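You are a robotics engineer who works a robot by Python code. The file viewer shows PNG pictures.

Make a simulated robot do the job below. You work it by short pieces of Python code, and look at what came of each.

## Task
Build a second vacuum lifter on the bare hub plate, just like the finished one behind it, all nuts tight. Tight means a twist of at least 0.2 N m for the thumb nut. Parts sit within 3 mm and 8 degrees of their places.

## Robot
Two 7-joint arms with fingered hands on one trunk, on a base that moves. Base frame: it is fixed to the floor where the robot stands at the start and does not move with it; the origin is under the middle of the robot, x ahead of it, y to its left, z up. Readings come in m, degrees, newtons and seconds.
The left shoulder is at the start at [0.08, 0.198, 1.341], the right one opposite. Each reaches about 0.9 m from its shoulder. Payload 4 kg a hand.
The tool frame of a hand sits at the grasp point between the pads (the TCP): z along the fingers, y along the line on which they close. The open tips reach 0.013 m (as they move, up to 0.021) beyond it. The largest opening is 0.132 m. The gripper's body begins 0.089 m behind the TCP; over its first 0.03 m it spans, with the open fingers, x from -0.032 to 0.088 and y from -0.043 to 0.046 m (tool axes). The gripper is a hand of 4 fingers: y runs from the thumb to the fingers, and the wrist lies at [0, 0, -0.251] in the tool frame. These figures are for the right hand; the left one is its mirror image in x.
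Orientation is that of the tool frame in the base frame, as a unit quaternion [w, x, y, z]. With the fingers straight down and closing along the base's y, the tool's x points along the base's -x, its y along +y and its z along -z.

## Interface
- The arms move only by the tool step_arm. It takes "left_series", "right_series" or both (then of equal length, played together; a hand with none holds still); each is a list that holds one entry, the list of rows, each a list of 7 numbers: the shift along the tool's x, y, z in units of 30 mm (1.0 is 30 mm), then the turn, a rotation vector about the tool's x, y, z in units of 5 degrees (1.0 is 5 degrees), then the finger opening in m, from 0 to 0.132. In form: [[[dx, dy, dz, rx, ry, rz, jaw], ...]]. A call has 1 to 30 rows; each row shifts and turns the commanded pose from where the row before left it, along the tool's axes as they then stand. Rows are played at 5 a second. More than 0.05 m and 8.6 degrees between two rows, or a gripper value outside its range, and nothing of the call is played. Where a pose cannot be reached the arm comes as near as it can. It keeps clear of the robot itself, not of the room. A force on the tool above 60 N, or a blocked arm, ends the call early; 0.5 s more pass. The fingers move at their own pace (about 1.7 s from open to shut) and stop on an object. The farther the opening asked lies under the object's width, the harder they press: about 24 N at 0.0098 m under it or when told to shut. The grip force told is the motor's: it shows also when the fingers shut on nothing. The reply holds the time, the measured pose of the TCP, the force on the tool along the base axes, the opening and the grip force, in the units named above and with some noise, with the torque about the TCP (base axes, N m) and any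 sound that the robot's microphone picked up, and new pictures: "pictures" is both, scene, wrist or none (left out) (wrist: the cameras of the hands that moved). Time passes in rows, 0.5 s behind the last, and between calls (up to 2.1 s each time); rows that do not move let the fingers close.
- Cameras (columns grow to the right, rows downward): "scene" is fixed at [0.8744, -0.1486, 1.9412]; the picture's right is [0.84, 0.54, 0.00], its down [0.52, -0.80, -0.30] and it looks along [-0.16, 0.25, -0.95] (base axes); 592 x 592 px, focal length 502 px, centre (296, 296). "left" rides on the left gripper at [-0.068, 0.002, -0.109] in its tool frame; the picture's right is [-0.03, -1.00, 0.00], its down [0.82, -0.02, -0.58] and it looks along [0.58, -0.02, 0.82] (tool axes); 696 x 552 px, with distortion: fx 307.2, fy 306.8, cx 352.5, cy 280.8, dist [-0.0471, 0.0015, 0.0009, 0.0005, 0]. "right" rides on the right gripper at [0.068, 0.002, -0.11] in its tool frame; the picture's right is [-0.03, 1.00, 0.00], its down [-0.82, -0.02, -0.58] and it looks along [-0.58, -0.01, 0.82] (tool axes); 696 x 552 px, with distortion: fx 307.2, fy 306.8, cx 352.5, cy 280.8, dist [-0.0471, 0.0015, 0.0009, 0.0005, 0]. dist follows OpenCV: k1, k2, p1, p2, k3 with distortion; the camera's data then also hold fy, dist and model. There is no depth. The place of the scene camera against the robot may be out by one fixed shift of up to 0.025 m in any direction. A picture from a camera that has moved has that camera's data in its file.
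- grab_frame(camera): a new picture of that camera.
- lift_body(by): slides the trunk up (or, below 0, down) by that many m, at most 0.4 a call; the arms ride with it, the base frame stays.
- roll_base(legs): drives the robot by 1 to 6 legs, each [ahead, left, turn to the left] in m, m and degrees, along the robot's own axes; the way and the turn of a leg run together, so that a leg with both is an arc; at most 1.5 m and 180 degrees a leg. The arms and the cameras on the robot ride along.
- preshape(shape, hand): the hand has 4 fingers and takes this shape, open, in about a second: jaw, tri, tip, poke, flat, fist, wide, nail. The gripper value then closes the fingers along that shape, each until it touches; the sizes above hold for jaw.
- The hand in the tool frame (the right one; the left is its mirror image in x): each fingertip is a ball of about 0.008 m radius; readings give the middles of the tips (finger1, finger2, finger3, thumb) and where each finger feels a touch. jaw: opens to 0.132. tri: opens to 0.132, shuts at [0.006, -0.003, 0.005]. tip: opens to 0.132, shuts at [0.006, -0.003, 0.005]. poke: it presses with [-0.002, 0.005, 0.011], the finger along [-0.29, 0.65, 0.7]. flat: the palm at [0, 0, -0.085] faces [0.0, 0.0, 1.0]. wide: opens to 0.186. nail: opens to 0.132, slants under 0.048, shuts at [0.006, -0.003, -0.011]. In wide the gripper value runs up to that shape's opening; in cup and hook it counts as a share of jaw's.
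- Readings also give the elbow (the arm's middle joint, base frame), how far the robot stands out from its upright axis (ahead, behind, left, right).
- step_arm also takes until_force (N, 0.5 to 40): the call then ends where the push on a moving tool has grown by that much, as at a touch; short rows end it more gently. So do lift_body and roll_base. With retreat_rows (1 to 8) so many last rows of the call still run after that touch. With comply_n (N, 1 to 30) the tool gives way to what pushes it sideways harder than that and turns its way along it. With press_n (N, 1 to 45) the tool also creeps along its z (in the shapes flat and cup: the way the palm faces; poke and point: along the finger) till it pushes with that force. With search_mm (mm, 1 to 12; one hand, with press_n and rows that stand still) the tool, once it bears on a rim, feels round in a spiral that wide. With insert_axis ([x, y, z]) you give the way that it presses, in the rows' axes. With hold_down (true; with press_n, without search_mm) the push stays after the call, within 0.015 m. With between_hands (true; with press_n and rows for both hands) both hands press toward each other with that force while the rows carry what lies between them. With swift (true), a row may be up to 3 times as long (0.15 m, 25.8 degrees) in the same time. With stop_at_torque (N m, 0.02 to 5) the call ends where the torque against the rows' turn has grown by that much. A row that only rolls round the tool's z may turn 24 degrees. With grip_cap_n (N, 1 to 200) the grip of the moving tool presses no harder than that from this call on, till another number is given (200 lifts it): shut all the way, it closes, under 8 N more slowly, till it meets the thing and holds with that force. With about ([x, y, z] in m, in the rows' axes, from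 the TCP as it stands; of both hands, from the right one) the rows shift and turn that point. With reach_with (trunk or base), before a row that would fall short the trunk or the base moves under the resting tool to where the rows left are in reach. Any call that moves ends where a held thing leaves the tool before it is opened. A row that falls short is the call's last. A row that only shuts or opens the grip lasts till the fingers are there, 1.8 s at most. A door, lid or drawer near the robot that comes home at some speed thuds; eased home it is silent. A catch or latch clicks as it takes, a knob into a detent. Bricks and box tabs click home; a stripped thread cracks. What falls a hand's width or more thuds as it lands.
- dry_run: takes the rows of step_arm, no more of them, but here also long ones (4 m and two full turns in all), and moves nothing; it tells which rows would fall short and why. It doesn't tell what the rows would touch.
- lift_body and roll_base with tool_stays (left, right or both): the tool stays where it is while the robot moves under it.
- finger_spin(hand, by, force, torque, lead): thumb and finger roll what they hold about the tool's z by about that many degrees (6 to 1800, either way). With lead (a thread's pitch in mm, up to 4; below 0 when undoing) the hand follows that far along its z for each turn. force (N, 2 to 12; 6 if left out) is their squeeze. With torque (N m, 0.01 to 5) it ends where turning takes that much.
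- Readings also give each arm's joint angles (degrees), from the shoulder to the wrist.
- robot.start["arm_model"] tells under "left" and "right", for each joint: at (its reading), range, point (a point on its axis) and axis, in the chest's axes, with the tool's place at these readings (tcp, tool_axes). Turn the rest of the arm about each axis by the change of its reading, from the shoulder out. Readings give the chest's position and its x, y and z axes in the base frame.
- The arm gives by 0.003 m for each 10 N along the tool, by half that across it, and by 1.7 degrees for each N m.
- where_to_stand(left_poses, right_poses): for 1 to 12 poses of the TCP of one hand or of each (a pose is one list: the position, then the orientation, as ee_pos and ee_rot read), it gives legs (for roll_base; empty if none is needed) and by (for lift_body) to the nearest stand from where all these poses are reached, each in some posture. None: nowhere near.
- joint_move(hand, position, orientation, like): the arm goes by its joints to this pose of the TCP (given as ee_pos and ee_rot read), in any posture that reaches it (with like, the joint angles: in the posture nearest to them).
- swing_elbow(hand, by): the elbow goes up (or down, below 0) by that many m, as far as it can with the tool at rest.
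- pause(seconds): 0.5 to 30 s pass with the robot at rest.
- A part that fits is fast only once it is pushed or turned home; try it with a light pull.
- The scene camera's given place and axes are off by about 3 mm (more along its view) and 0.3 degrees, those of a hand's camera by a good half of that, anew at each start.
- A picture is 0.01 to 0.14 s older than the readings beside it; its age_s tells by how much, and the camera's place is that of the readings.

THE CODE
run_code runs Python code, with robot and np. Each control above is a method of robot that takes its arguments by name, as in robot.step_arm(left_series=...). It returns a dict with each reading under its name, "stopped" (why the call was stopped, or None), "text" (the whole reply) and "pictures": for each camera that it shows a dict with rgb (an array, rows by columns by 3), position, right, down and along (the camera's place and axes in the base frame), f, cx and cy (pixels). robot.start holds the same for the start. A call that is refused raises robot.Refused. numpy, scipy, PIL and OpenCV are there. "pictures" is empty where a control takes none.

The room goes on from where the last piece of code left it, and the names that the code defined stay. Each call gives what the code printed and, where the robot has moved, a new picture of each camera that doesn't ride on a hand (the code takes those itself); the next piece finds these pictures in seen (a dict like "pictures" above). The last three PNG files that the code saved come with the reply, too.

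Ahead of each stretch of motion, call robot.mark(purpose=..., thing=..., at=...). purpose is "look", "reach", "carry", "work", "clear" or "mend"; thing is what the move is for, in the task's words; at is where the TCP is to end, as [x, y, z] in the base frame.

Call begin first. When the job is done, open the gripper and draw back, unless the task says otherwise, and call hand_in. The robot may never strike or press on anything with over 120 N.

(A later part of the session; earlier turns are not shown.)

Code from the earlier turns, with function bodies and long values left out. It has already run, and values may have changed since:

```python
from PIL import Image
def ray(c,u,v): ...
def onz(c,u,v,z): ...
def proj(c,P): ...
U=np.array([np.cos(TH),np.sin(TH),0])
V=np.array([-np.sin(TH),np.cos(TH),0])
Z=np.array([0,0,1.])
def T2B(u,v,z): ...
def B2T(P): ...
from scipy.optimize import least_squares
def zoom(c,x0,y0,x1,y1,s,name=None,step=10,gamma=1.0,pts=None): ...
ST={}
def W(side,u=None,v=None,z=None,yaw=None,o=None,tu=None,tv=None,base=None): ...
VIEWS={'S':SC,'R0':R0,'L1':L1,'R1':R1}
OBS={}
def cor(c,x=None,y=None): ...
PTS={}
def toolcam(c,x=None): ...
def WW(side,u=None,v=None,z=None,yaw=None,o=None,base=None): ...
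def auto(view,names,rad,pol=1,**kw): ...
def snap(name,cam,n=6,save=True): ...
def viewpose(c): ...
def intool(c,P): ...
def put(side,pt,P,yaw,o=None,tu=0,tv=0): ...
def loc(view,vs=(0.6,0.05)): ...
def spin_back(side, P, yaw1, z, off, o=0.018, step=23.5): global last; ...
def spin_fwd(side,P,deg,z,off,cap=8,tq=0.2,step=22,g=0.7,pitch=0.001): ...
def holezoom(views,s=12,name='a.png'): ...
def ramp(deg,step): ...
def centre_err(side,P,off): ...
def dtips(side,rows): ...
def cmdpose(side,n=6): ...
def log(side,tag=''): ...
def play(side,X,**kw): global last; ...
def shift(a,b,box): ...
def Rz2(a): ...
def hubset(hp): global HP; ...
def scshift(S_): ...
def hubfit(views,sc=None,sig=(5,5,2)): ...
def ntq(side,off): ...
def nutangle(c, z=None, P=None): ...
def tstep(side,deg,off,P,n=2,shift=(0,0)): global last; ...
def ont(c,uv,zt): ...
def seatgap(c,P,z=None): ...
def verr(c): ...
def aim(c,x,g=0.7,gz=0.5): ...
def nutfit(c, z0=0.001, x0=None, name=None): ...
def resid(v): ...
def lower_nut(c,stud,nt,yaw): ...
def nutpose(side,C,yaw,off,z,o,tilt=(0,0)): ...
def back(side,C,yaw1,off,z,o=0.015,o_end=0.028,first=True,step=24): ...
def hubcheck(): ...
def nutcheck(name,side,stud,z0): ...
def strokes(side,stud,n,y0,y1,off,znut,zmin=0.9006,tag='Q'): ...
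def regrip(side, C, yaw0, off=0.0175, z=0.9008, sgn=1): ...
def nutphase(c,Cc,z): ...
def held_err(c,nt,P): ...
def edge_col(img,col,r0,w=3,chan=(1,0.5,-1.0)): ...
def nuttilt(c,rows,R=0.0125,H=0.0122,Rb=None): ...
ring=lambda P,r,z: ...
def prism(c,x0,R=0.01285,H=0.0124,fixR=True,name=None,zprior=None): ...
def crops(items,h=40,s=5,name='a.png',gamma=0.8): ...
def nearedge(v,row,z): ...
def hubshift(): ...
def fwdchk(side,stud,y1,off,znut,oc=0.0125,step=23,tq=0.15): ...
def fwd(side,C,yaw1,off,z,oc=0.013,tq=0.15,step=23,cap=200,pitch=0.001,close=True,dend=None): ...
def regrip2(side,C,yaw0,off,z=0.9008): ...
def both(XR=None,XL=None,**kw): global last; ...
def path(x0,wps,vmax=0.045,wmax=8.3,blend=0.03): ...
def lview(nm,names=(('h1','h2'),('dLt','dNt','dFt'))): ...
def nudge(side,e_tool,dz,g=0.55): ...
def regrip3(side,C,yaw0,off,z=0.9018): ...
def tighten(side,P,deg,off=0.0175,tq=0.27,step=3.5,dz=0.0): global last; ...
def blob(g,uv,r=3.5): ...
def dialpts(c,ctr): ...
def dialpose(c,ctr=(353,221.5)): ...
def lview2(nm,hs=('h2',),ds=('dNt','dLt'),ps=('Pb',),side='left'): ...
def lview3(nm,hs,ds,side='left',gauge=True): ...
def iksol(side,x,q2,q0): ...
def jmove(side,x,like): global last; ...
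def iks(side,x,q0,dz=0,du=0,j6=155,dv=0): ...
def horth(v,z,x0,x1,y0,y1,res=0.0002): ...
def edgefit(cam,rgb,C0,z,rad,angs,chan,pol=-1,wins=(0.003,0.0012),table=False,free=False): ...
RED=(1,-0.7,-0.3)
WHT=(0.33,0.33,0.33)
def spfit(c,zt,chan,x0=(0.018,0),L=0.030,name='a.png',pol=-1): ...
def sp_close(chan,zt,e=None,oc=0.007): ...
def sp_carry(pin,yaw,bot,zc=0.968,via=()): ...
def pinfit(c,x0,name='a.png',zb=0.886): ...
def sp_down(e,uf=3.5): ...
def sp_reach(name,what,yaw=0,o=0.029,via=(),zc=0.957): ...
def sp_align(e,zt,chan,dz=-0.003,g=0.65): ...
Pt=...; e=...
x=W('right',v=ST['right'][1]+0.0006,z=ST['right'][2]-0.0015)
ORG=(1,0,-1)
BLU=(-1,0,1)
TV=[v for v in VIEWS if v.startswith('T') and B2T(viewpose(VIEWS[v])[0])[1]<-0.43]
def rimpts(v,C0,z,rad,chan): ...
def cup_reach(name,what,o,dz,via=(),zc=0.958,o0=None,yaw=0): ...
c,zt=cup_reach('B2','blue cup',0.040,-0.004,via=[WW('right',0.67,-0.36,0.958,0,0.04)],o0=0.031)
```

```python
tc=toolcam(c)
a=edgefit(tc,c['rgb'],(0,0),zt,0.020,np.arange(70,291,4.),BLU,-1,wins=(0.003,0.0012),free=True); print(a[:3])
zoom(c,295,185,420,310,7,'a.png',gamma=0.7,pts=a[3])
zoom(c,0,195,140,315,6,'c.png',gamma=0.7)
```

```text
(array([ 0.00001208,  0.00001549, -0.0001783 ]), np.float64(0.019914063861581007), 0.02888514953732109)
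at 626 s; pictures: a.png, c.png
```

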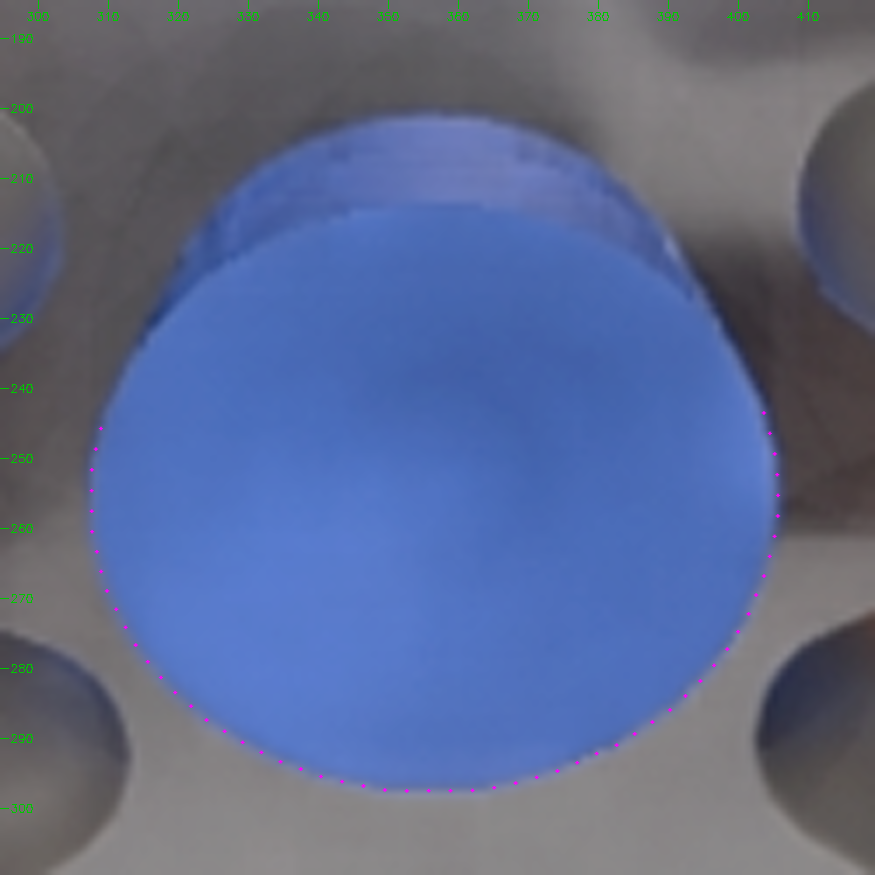

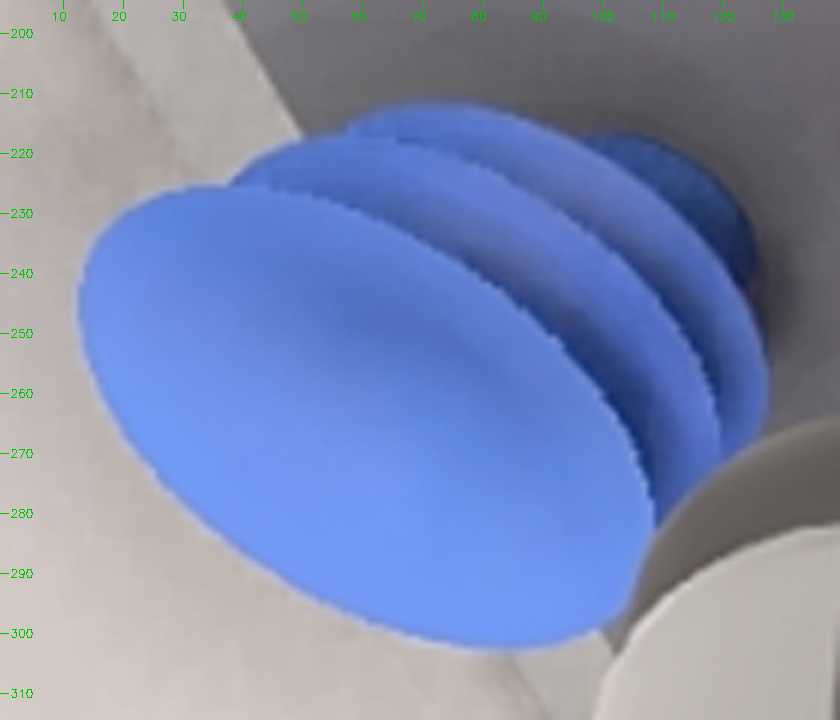

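```python
def bluefit(c,zt,name='a.png'):
    tc=toolcam(c)
    a=edgefit(tc,c['rgb'],(0,0),zt,0.020,np.r_[np.arange(80,111,4.),np.arange(160,201,3.),np.arange(250,281,4.)],BLU,-1,wins=(0.003,0.0012),free=True)
    b=edgefit(tc,c['rgb'],a[0],zt+0.016,0.0175,np.arange(-35,36,3.),BLU,-1,wins=(0.003,0.0012))
    print('rim',(a[0]*1000).round(2),'r %.2f res %.2f'%(a[1]*1000,a[2]),'fold',(b[0]*1000).round(2),'res %.2f'%b[2])
    if name: zoom(c,285,170,430,320,6,name,gamma=0.7,pts=np.vstack([a[3],b[3]]))
    return a[0],b[0]
rim0,fold0=bluefit(c,zt)
r=play('right',[W('right',o=0.031),W('right',o=0.016),W('right',o=0.016),W('right',o=0.016)]); print(r['right_fingertips'],r.get('right_touch'))
c=snap('T%d'%len(VIEWS),'right',n=4,save=False); rim,fold=bluefit(c,zt)
```

```text
rim [-0.01  0.02 -0.18] r 19.91 res 0.04 fold [ 1.16 -0.02 15.82] res 0.03
t 629.1 stop None
 right T[ 0.6091 -0.4977  0.9101] rpy[-0.1  0.  -0. ] F[ 0.4 -0.8 -0.1] M[-0.06  0.02  0.01] open 0.0238 grip 18.5 q[ 37 -16  51  71 130 134   4]
  | right joints allow a turn about the tool's z of: [180.0, -190.0] | stops so far: 2
[[0.0184, 0.0152, 0.0026], [-0.0187, 0.0138, 0.0031], [-0.0178, -0.0167, 0.0037], [0.019, -0.0152, 0.0029]] [[0.0149, 0.0108, 0.002], [-0.0152, 0.0109, 0.0023], [-0.0145, -0.0119, 0.0028], [0.0154, -0.0123, 0.0023]]
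rim [-2.41 -0.63 -0.18] r 20.56 res 0.05 fold [-0.21 -0.36 15.82] res 0.05
at 629 s; pictures: scene, a.png
```

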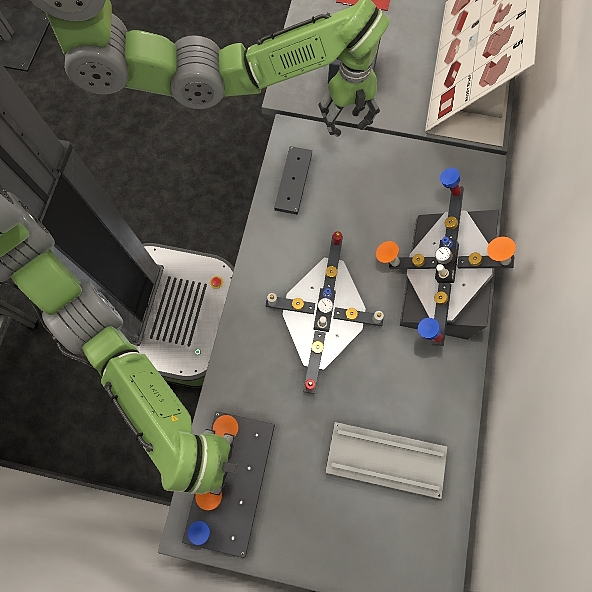

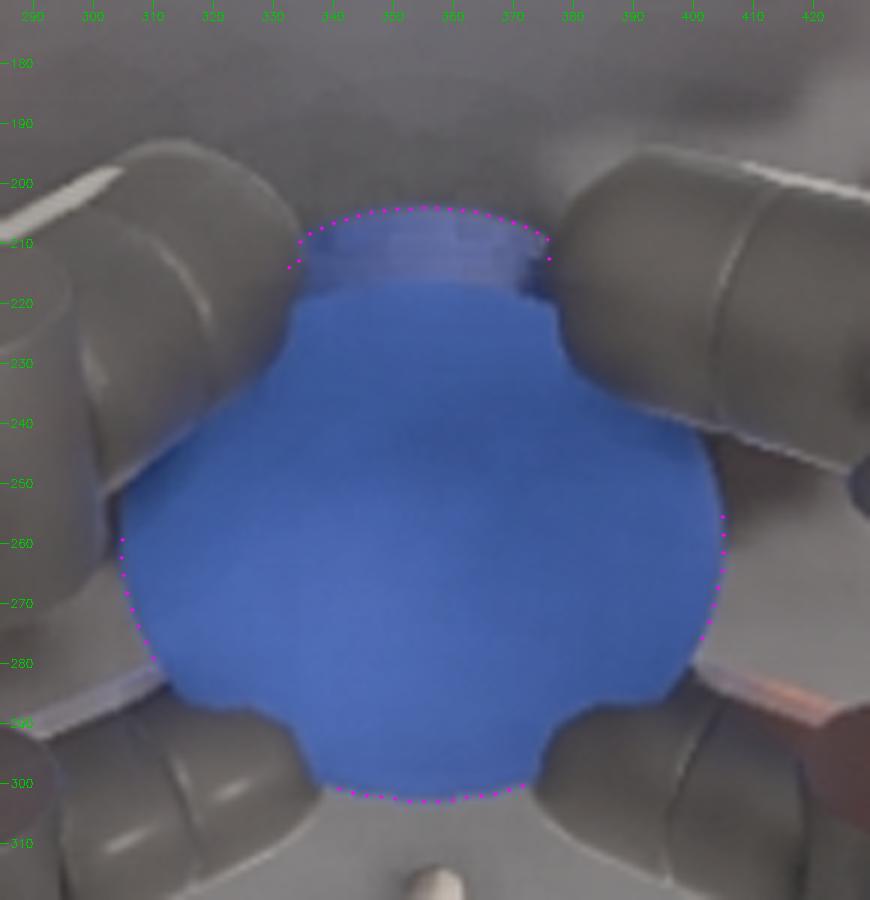

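```python
def bluepose(c,z0=-0.0037,name='a.png'):
    tc=toolcam(c); cp_=np.array(tc['position']); z=z0
    for it in range(2):
        a=edgefit(tc,c['rgb'],(0,0),z,0.020,np.r_[np.arange(80,111,4.),np.arange(160,201,3.),np.arange(250,281,4.)],BLU,-1,wins=(0.003,0.0012),free=True)
        rim=cp_+(a[0]-cp_)*0.01991/a[1]; z=rim[2]
    b=edgefit(tc,c['rgb'],rim,z+0.016,0.0175,np.arange(-27,28,3.),BLU,-1,wins=(0.003,0.0012)); fold=b[0]-[0.00117,-0.00004,0]
    tilt=(fold-rim)/0.016; neck=rim+tilt*0.034
    print('rim',(rim*1000).round(2),'fold',(fold*1000).round(2),'neck',(neck*1000).round(2),'res %.2f %.2f'%(a[2],b[2]))
    if name: zoom(c,285,150,430,320,6,name,gamma=0.7,pts=np.vstack([a[3],b[3]]))
    return rim,neck
rim,neck=bluepose(c,name=None)
YAW=0; NK=np.array([rim[0],rim[1],neck[2]])
robot.mark(purpose='carry',thing='blue cup onto the left arm pin',at=T2B(*put('right',NK,[*PTS['pL'][:2],0.916],YAW)[:3]).tolist())
c=sp_carry('pL',YAW,NK,zc=0.982,via=[WW('right',0.69,-0.33,0.982,0)]); rim,neck=bluepose(c)
```

```text
rim [-0.3  -0.61 -3.52] fold [-0.07 -0.39 12.48] neck [ 0.2  -0.14 30.48] res 0.05 0.03
22 ['every row is in reach']
t 634.8 stop None
 right T[0.7509 0.0129 0.962 ] rpy[-0.1  0.  -0. ] F[-0.  -0.9  0.1] M[-0.01 -0.04  0.02] open 0.0234 grip 18.2 q[-32  26  23  56 130 134  73]
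  | right joints allow a turn about the tool's z of: [100.0, -260.0] | stops so far: 2
   meas-cmd  [0.4 0.2 0.8]
rim [-1.13 -0.56 -3.47] fold [-0.75 -0.51 12.53] neck [-0.32 -0.46 30.53] res 0.03 0.04
at 635 s; pictures: scene, b.png, a.png
```

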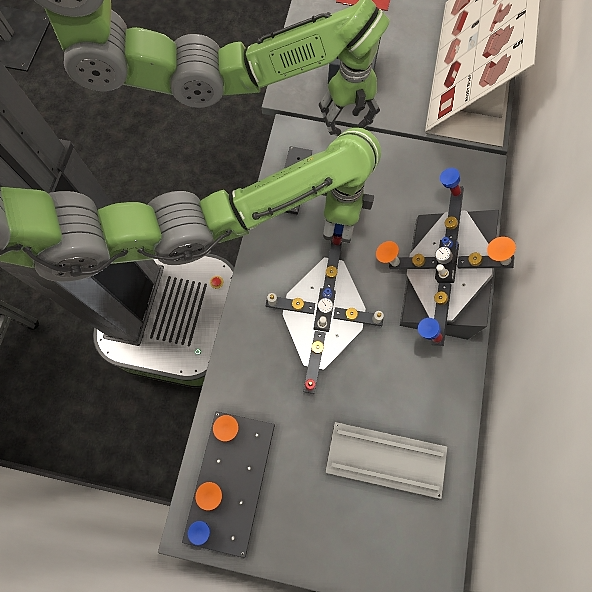

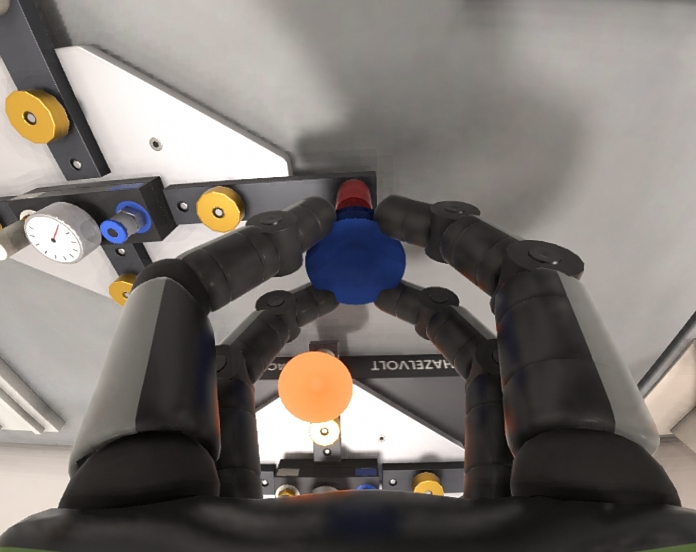

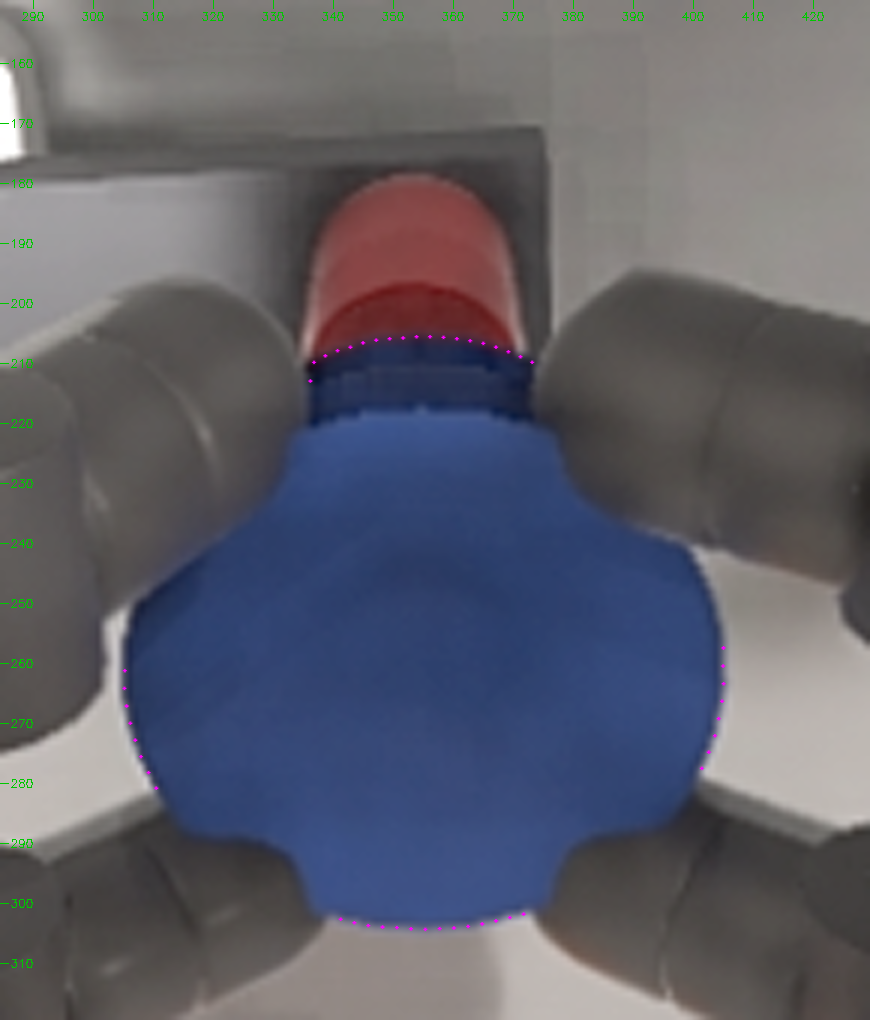

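```python
def hubloc(nm):
    c=VIEWS[nm]; cc=cor(c)
    def vis(n):
        uv=proj(cc,T2B(*PTS[n]))[0]; return 10<uv[0]<686 and 10<uv[1]<(205 if (uv[0]<235 or uv[0]>470) else 185)
    auto(nm,[n for n in ('h1','h2') if vis(n)],0.0017,sig=0.25); auto(nm,[n for n in ('dNt','dFt','dLt','dRt','sNt','sFt','sLt','sRt') if vis(n)],0.002,-1,sig=0.45,srch=0.0015)
    if any(v==nm for v,p_ in OBS): loc(nm,vs=(0.8,0.08))
def spfoot(c,chan,name='c.png'):
    p_,Rt=viewpose(c); zt_=B2T(p_)[2]-0.886; tc=toolcam(c)
    b,r_,e,pp=edgefit(tc,c['rgb'],(0,0),zt_,0.010,np.arange(-70,71,4.),chan,-1,wins=(0.004,0.0015,0.001))
    Pb_=B2T(p_+Rt@b); Pt=np.r_[Pb_[:2],0.9245]; t=intool(c,Pt)
    print('spacer foot',Pb_.round(4),'res %.2f'%e,'pin top in tool',(t*1000).round(2))
    if name: zoom(c,320,165,390,225,11,name,step=5,gamma=0.7,pts=pp)
    return Pt,t
hubloc(list(VIEWS)[-1]); Pt,t=spfoot(c,RED); print(PTS['pL'],(intool(c,PTS['pL'])*1000).round(2)); e=t-neck; print('pin - neck',(e*1000).round(2))
```

```text
T155 h2 [155.3 143.9] [ 0.7182 -0.1049] d 3.3 rms 0.03 good 1.00
T155 dNt [ 76.7 164.1] [ 0.7251 -0.1531] d 4.4 rms 0.06 good 1.00
T155 dLt [183.4 205.4] [ 0.7541 -0.0954] d 4.2 rms 0.06 good 1.00
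T155 sNt [ 30.6 117.7] [ 0.6971 -0.1538] d 3.8 rms 0.03 good 1.00
T155 dv [ 0.14 -0.81 -0.2   0.02 -0.01  0.03] {'h2': [-0.1, 0.0], 'dNt': [-0.0, 0.0], 'dLt': [0.1, 0.1], 'sNt': [0.2, -0.3]}
spacer foot [0.7499 0.0125 0.886 ] res 0.05 pin top in tool [-0.3  -0.98 36.49]
[0.75025936 0.01260743 0.9245    ] [-0.65 -0.89 36.49]
pin - neck [ 0.02 -0.52  5.97]
at 635 s; pictures: c.png
```

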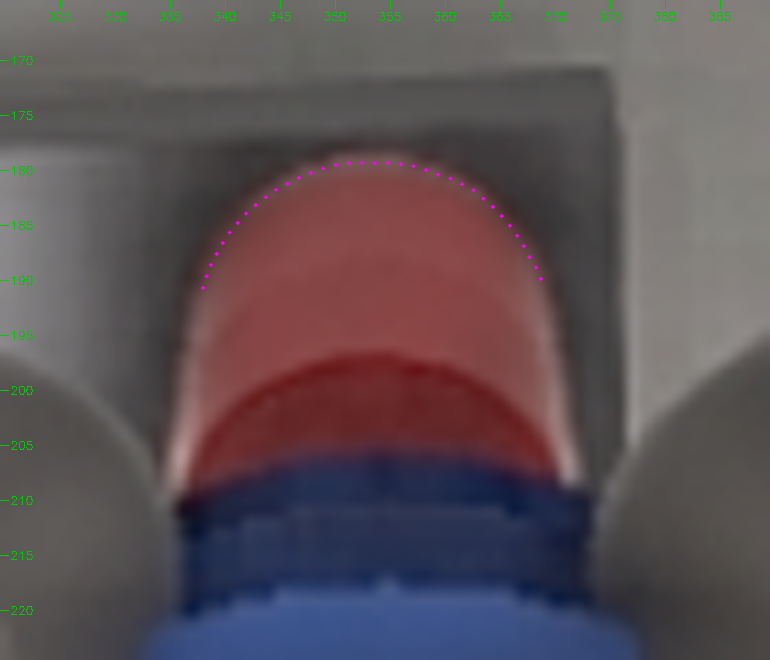

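```python
def cup_down(e,uf=5.0,extra=0.004):
    x=nudge('right',e,-0.0015,0.6); tot=e[2]+0.0085+extra; d=list(np.arange(0.0035,tot+0.0001,0.002))
    X=[x]+[W('right',z=ST['right'][2]-a,base=x) for a in d]
    r=play('right',X,until_force=uf); print(r.get('right_touch'))
    c=snap('T%d'%len(VIEWS),'right',n=4,save=False); Image.fromarray(c['rgb']).save('b.png'); hubloc(list(VIEWS)[-1]); print('tcp',B2T(viewpose(c)[0]).round(4)); return c
c=cup_down(e); rim,neck=bluepose(c); p_,Rt=viewpose(c); print('rim',B2T(p_+Rt@rim).round(4),'neck',B2T(p_+Rt@neck).round(4))
```

```text
t 637.4 stop stopped in row 9 (right hand): the force on the tool changed by as much as was asked; the commanded pose now lies on the row's line, as far along as the tool got
 right T[0.7501 0.0143 0.9458] rpy[-0.2  0.2 -0. ] F[-0.4 -2.3  1.3] M[-0.03  0.06 -0.02] open 0.0229 grip 18.3 q[-32  27  21  56 133 130  75]
  | right joints allow a turn about the tool's z of: [100.0, -260.0] | heard: snap | stops so far: 2 | stopped in row 9 (right hand): the force on the tool changed by as much as was asked; the commanded pose now lies on the row's line, as far along as the tool got
[[0.0151, 0.0111, 0.0021], [-0.0152, 0.0113, 0.0012], [-0.015, -0.012, 0.0015], [0.0162, -0.0116, 0.0016]]
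T156 h2 [141.2 149.8] [ 0.7171 -0.1046] d 3.3 rms 0.03 good 1.00
T156 dNt [ 57.5 171.7] [ 0.7241 -0.1528] d 4.3 rms 0.07 good 1.00
T156 dv [-0.08 -0.    0.19 -0.    0.01 -0.  ] {'h2': [-0.0, 0.0], 'dNt': [0.2, -0.0]}
tcp [0.7499 0.0133 0.9452]
rim [-0.64 -0.66 -3.72] fold [-0.52 -0.6  12.28] neck [-0.4  -0.54 30.28] res 0.03 0.04
rim [0.7506 0.0127 0.9489] neck [0.7502 0.0127 0.9149]
at 637 s; pictures: scene, b.png, a.png
```

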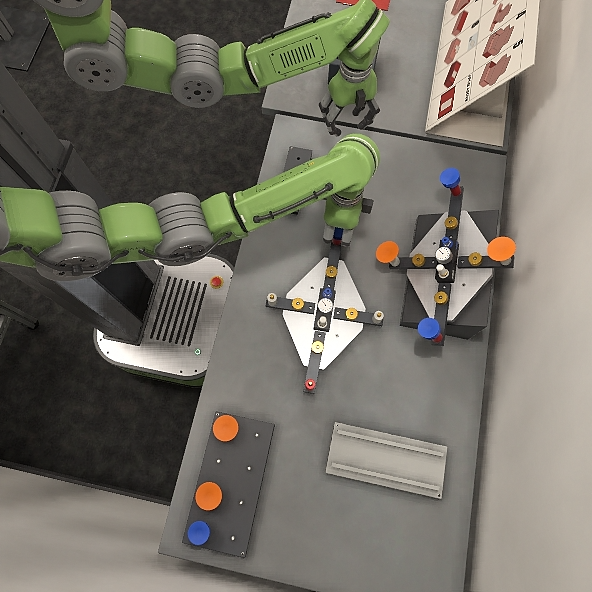

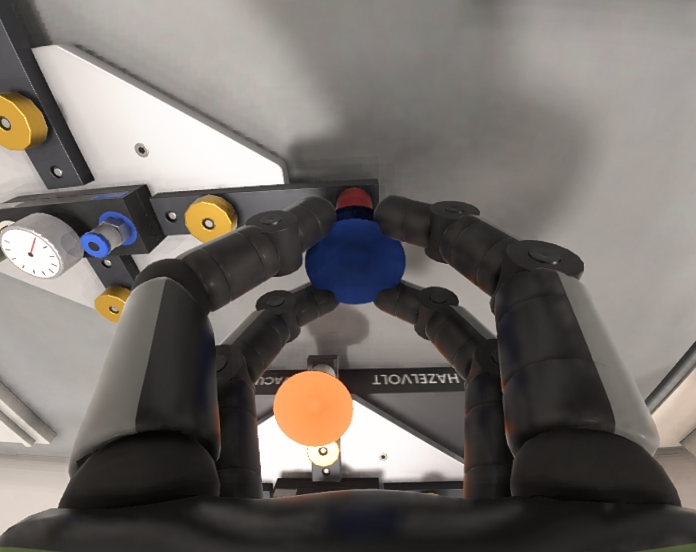

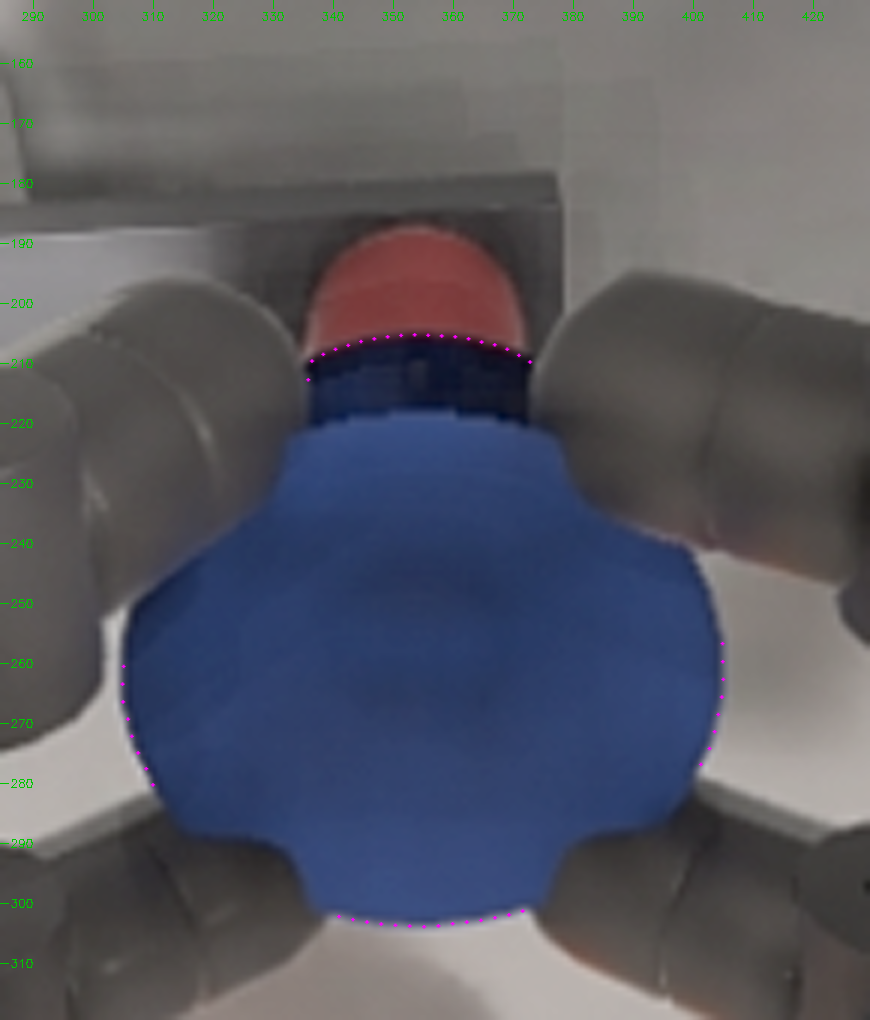

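```python
c,zt=cup_reach('O1','orange cup',0.052,-0.001,via=[WW('right',0.68,-0.30,0.975,0,0.052)],o0=0.040,zc=0.98); print(zt,(intool(c,PTS['O1'])*1000).round(1))
tc=toolcam(c); a=edgefit(tc,c['rgb'],(0,0),zt,0.025,np.arange(0,360,4.),ORG,-1,wins=(0.003,0.0012),free=True); print(a[:3])
zoom(c,280,175,435,320,6,'a.png',gamma=0.8,pts=a[3])
```

```text
21 ['every row is in reach']
t 643.3 stop None
 right T[ 0.6101 -0.4356  0.9028] rpy[-0.1  0.  -0. ] F[-0.3 -0.6 -0.2] M[-0.02 -0.03 -0.01] open 0.0514 grip 0.0 q[ 28 -21  46  79 132 132  14]
  | right joints allow a turn about the tool's z of: [170.0, -200.0] | stops so far: 2
   meas-cmd  [-1.  -1.3  0.2]
0.0036765008527242763 [-1.   1.3  3.7]
(array([-0.00053789,  0.00061533,  0.0036765 ]), np.float64(0.025224754438651305), 0.06827190938624682)
at 643 s; pictures: scene, b.png, a.png
```

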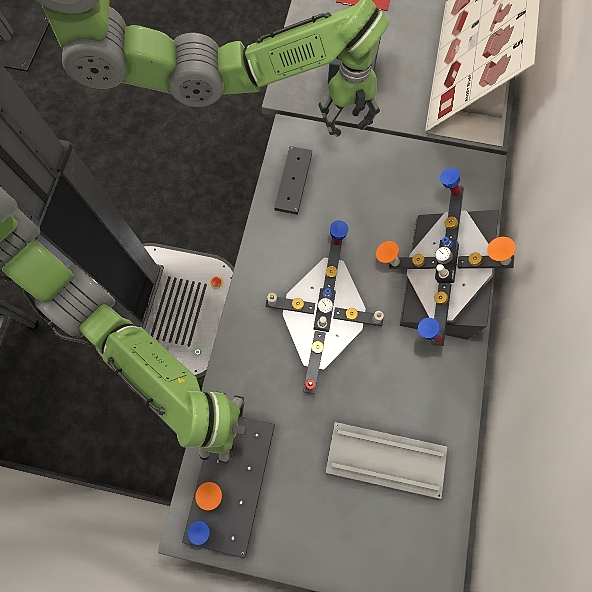

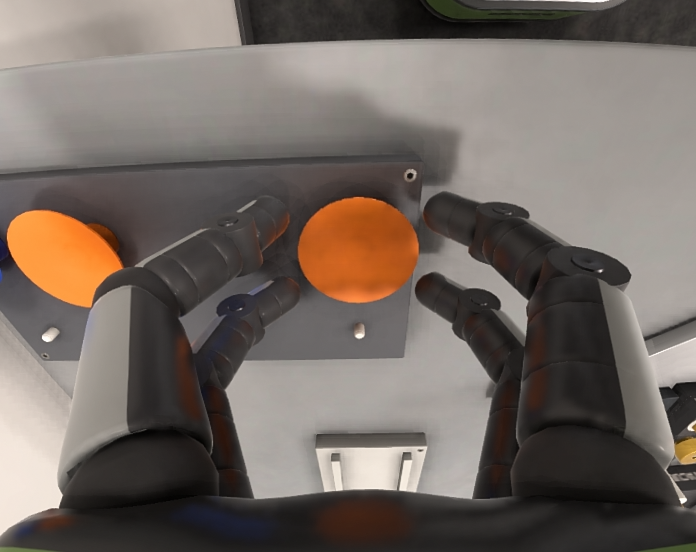

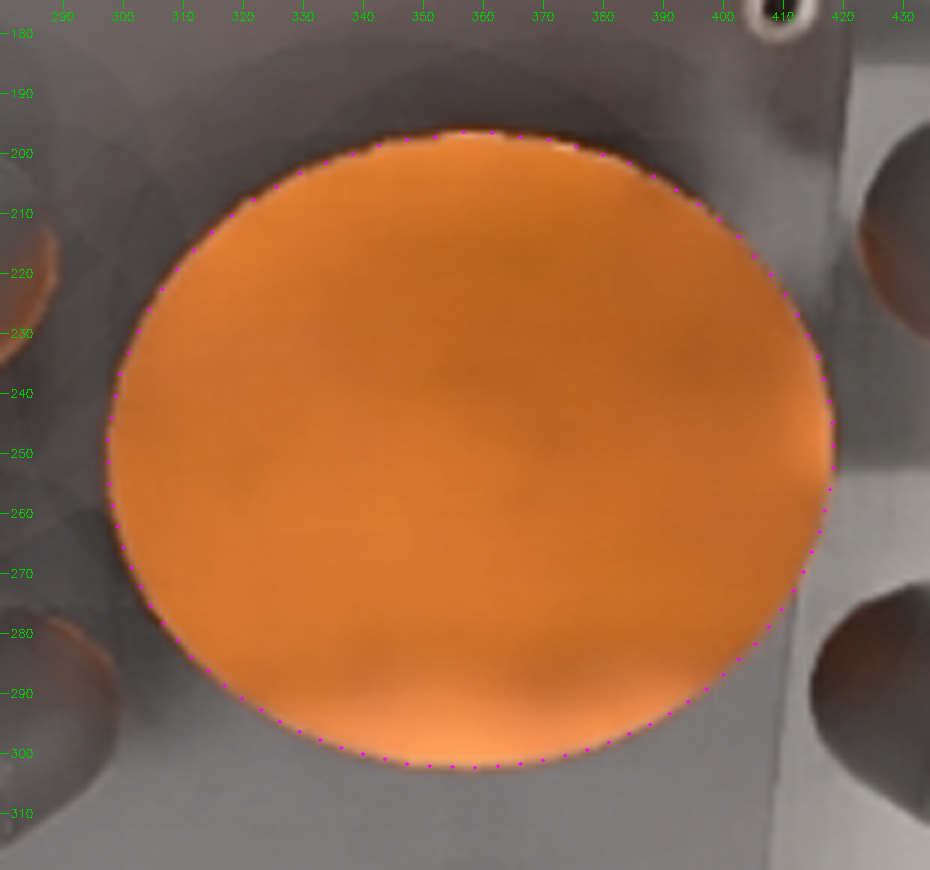

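```python
def orgpose(c,z0=0.002,name='a.png',ref=(0,0)):
    tc=toolcam(c); cp_=np.array(tc['position']); angs=np.r_[np.arange(-24,25,2.),np.arange(92,109,2.),np.arange(152,209,2.),np.arange(252,269,2.)]
    a=edgefit(tc,c['rgb'],(0,0),z0,0.0252,angs,ORG,-1,wins=(0.004,0.002),free=True); D=np.array([ray(tc,*uv)[1] for uv in a[3]])
    def f(x):
        n=np.array([x[3],x[4],1.]); n/=np.linalg.norm(n); C_=x[:3]/1000; Pp=cp_+D*(((C_-cp_)@n)/(D@n))[:,None]; return (np.linalg.norm(Pp-C_,axis=1)-0.02522)*1000
    s=least_squares(f,np.r_[a[0]*1000,0,0],loss='soft_l1',f_scale=0.1); rim=s.x[:3]/1000; tl=s.x[3:]-np.array(ref); neck=rim+np.r_[tl,1]*0.023
    print('rim',(rim*1000).round(2),'tilt',np.degrees(tl).round(1),'neck',(neck*1000).round(2),'res %.2f'%np.median(abs(s.fun)))
    if name: zoom(c,275,160,440,325,6,name,gamma=0.8,pts=a[3])
    return rim,neck,tl
_,_,tl0=orgpose(c,zt,name=None)
r=play('right',[W('right',o=0.043),W('right',o=0.029),W('right',o=0.029),W('right',o=0.029)]); print(r['right_fingertips'],r.get('right_touch'))
c=snap('T%d'%len(VIEWS),'right',n=4,save=False); rim,neck,tl=orgpose(c,ref=tl0)
```

```text
rim [-0.62  0.65  3.99] tilt [-0.8 -0.3] neck [-0.93  0.54 26.99] res 0.04
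t 645.4 stop None
 right T[ 0.6104 -0.4363  0.9025] rpy[-0.4 -0.   0.1] F[ 1.2 -3.3  1. ] M[-0.09 -0.06  0.  ] open 0.0310 grip 4.8 q[ 28 -21  46  79 132 132  14]
  | right joints allow a turn about the tool's z of: [170.0, -200.0] | stops so far: 2
[[0.0179, 0.019, 0.0034], [-0.0186, 0.0209, 0.0036], [-0.0175, -0.0187, 0.0026], [0.0187, -0.0232, 0.0053]] [None, [-0.0163, 0.0167, 0.0008], [-0.0162, -0.0192, 0.0097], [0.0145, -0.0199, 0.0063]]
rim [-2.45 -2.03  1.55] tilt [ 8.  15.3] neck [ 0.76  4.12 24.55] res 0.05
at 645 s; pictures: scene, a.png
```

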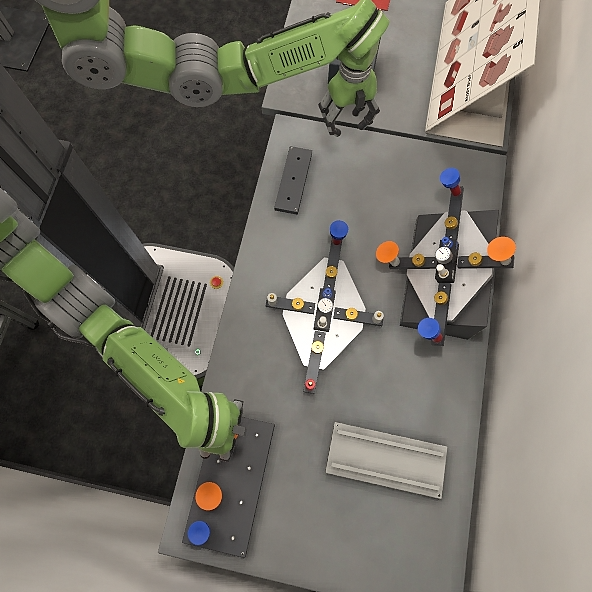

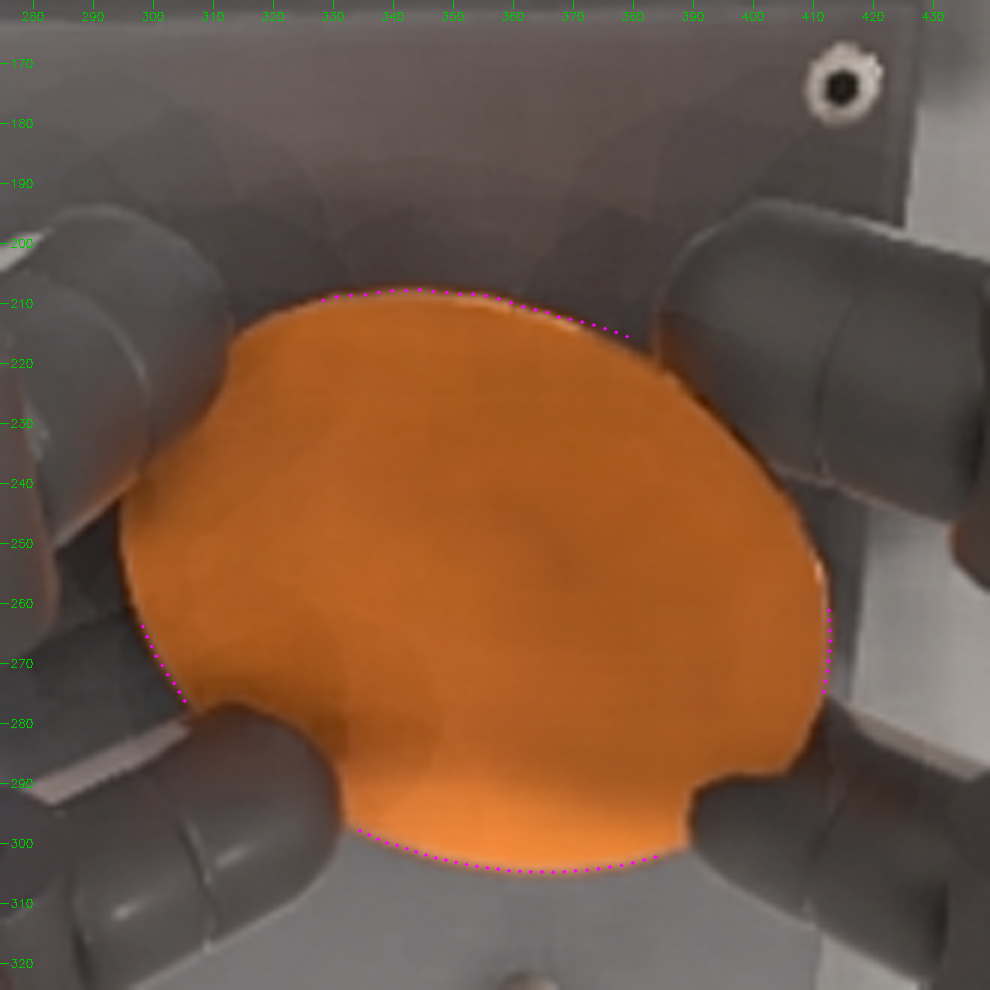

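```python
robot.mark(purpose='mend',thing='orange cup (regrip under the rim)',at=T2B(PTS['O1'][0],PTS['O1'][1],0.8925).tolist())
r=play('right',[W('right',o=0.050)]*2)
c=snap('T%d'%len(VIEWS),'right',n=4,save=False); rim,neck,tl=orgpose(c,z0=0.0037,ref=tl0); print(r['right_fingertips'])
```

```text
t 647.0 stop None
 right T[ 0.6096 -0.4352  0.9022] rpy[ 0.  0. -0.] F[-0.2 -0.2  0.2] M[-0.02  0.02 -0.01] open 0.0507 grip 0.2 q[ 28 -21  46  79 132 132  14]
  | right joints allow a turn about the tool's z of: [170.0, -200.0] | stops so far: 2
rim [-0.31  1.78  4.06] tilt [0.  0.2] neck [-0.31  1.86 27.06] res 0.04
[[0.0171, 0.0327, 0.0051], [-0.018, 0.0333, 0.0039], [-0.0173, -0.0336, 0.0053], [0.0187, -0.0333, 0.0046]]
at 647 s; pictures: scene, a.png
```

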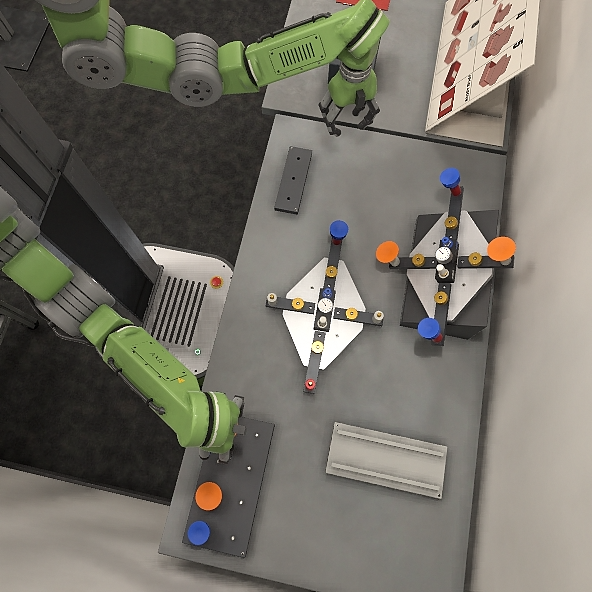

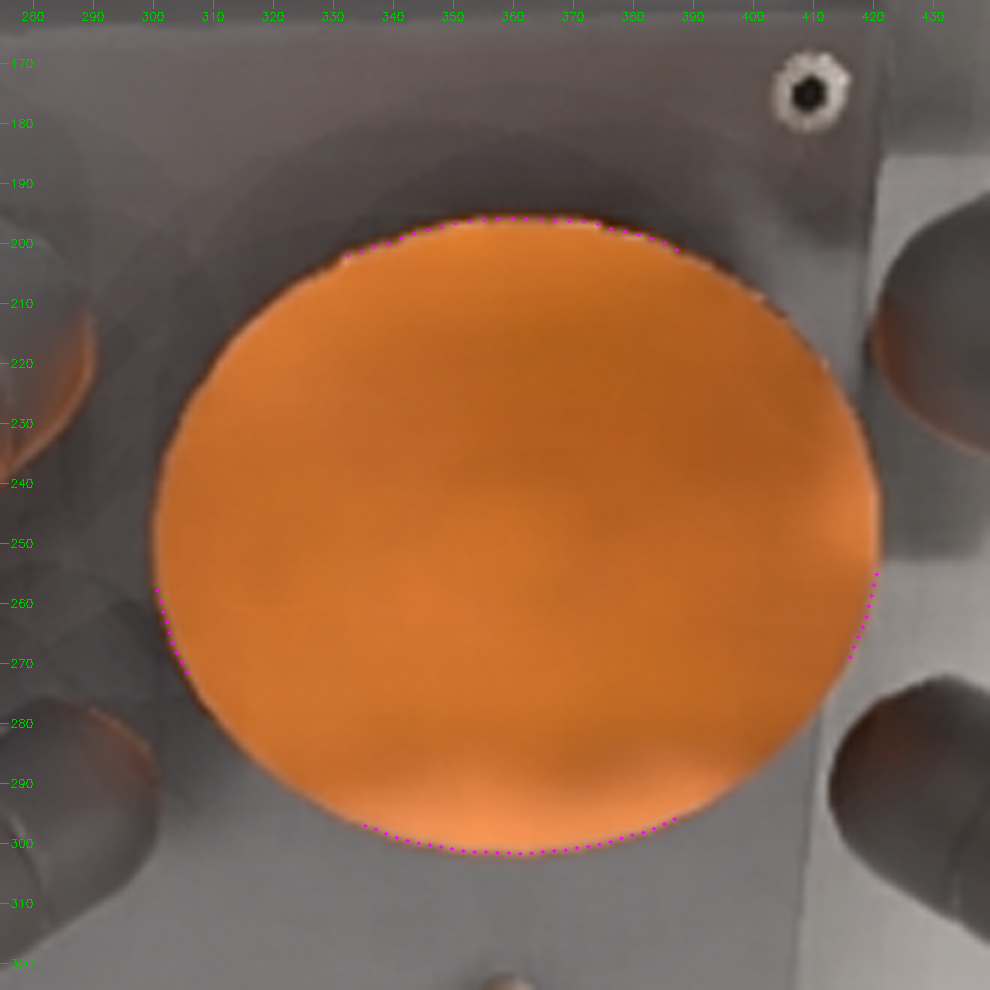

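```python
x=nudge('right',rim,-0.004,0.65)
r=play('right',[x,W('right',z=x[2]-0.004,base=x),W('right',z=x[2]-0.006,base=x)]); 
c=snap('T%d'%len(VIEWS),'right',n=4,save=False); rim,neck,tl=orgpose(c,z0=-0.006,ref=tl0); print(r['right_fingertips'])
```

```text
t 647.9 stop None
 right T[ 0.6127 -0.434   0.893 ] rpy[ 0.  0. -0.] F[-0.5 -0.2  0.3] M[-0.03 -0.01  0.02] open 0.0508 grip 0.1 q[ 28 -20  45  79 133 130  15]
  | right joints allow a turn about the tool's z of: [160.0, -200.0] | stops so far: 2
rim [ 1.44  0.7  -5.68] tilt [0.2 0.2] neck [ 1.51  0.78 17.32] res 0.03
[[0.0171, 0.0327, 0.0051], [-0.018, 0.0333, 0.0039], [-0.0173, -0.0336, 0.0053], [0.0187, -0.0333, 0.0046]]
at 648 s; pictures: scene, a.png
```

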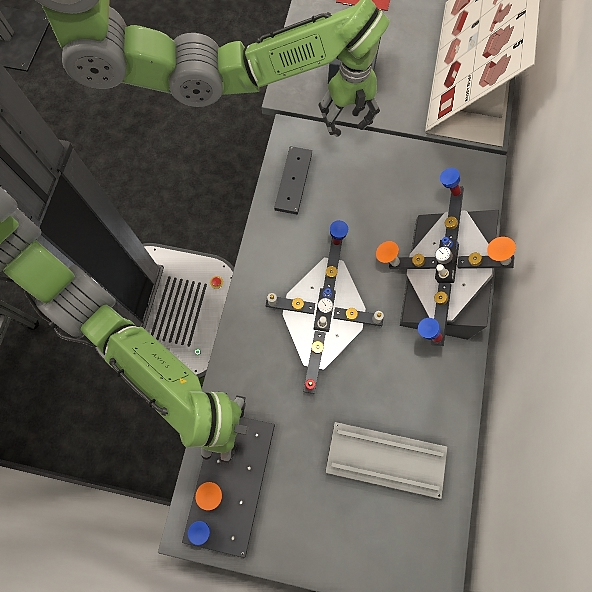

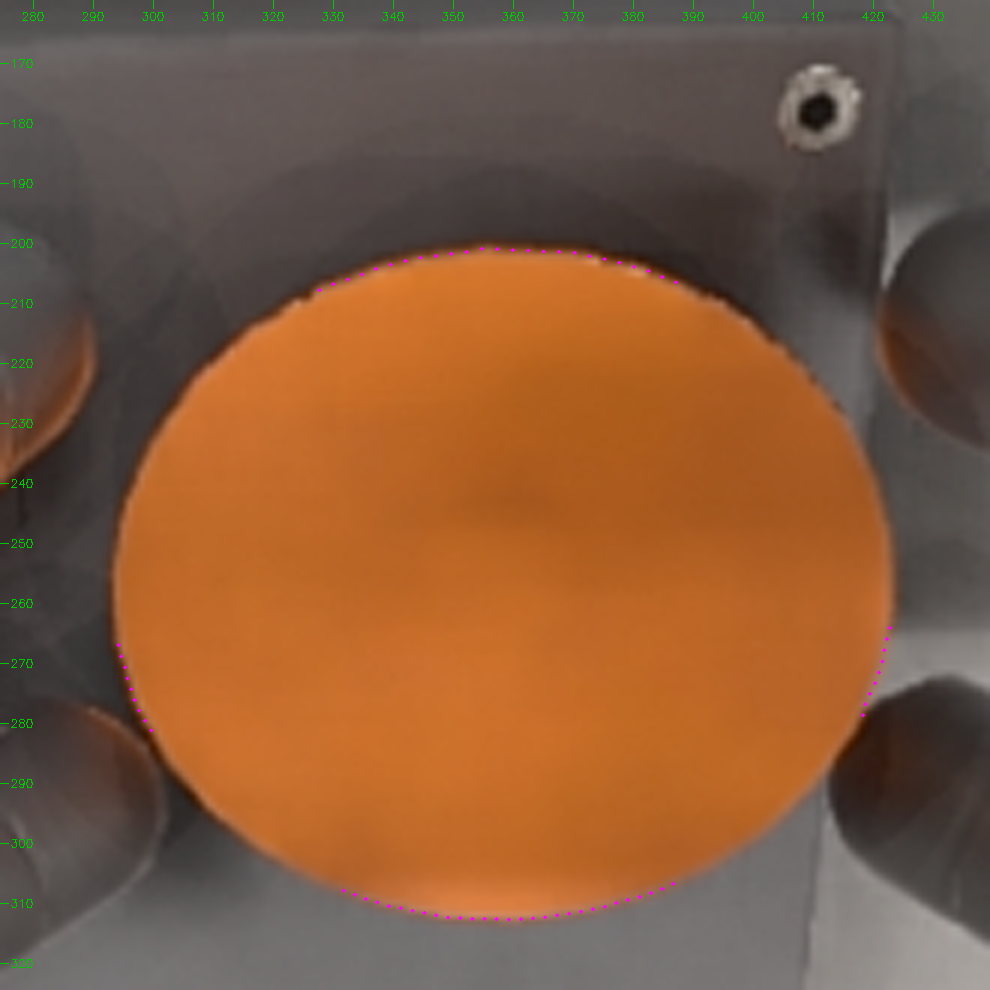

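```python
x=nudge('right',rim,-0.0005,0.55); x[6]=0.040
r=play('right',[x,W('right',o=0.035,base=x),W('right',o=0.030,base=x)]); print(r['right_fingertips'],r.get('right_touch'))
c=snap('T%d'%len(VIEWS),'right',n=4,save=False); rim,neck,tl=orgpose(c,z0=-0.006,ref=tl0)
```

```text
t 649.6 stop None
 right T[ 0.6106 -0.4335  0.8926] rpy[ 0.  0. -0.] F[-0.6 -0.1 -1.2] M[-0.05  0.01  0.  ] open 0.0267 grip 1.5 q[ 28 -20  45  79 133 130  15]
  | right joints allow a turn about the tool's z of: [160.0, -200.0] | stops so far: 2
[[0.0183, 0.018, 0.0037], [-0.018, 0.0185, 0.0038], [-0.0177, -0.0186, 0.004], [0.0182, -0.0196, 0.0037]] None
rim [-1.49  1.09 -9.38] tilt [ 2.8 -0.5] neck [-0.35  0.87 13.62] res 0.03
at 650 s; pictures: scene, a.png
```

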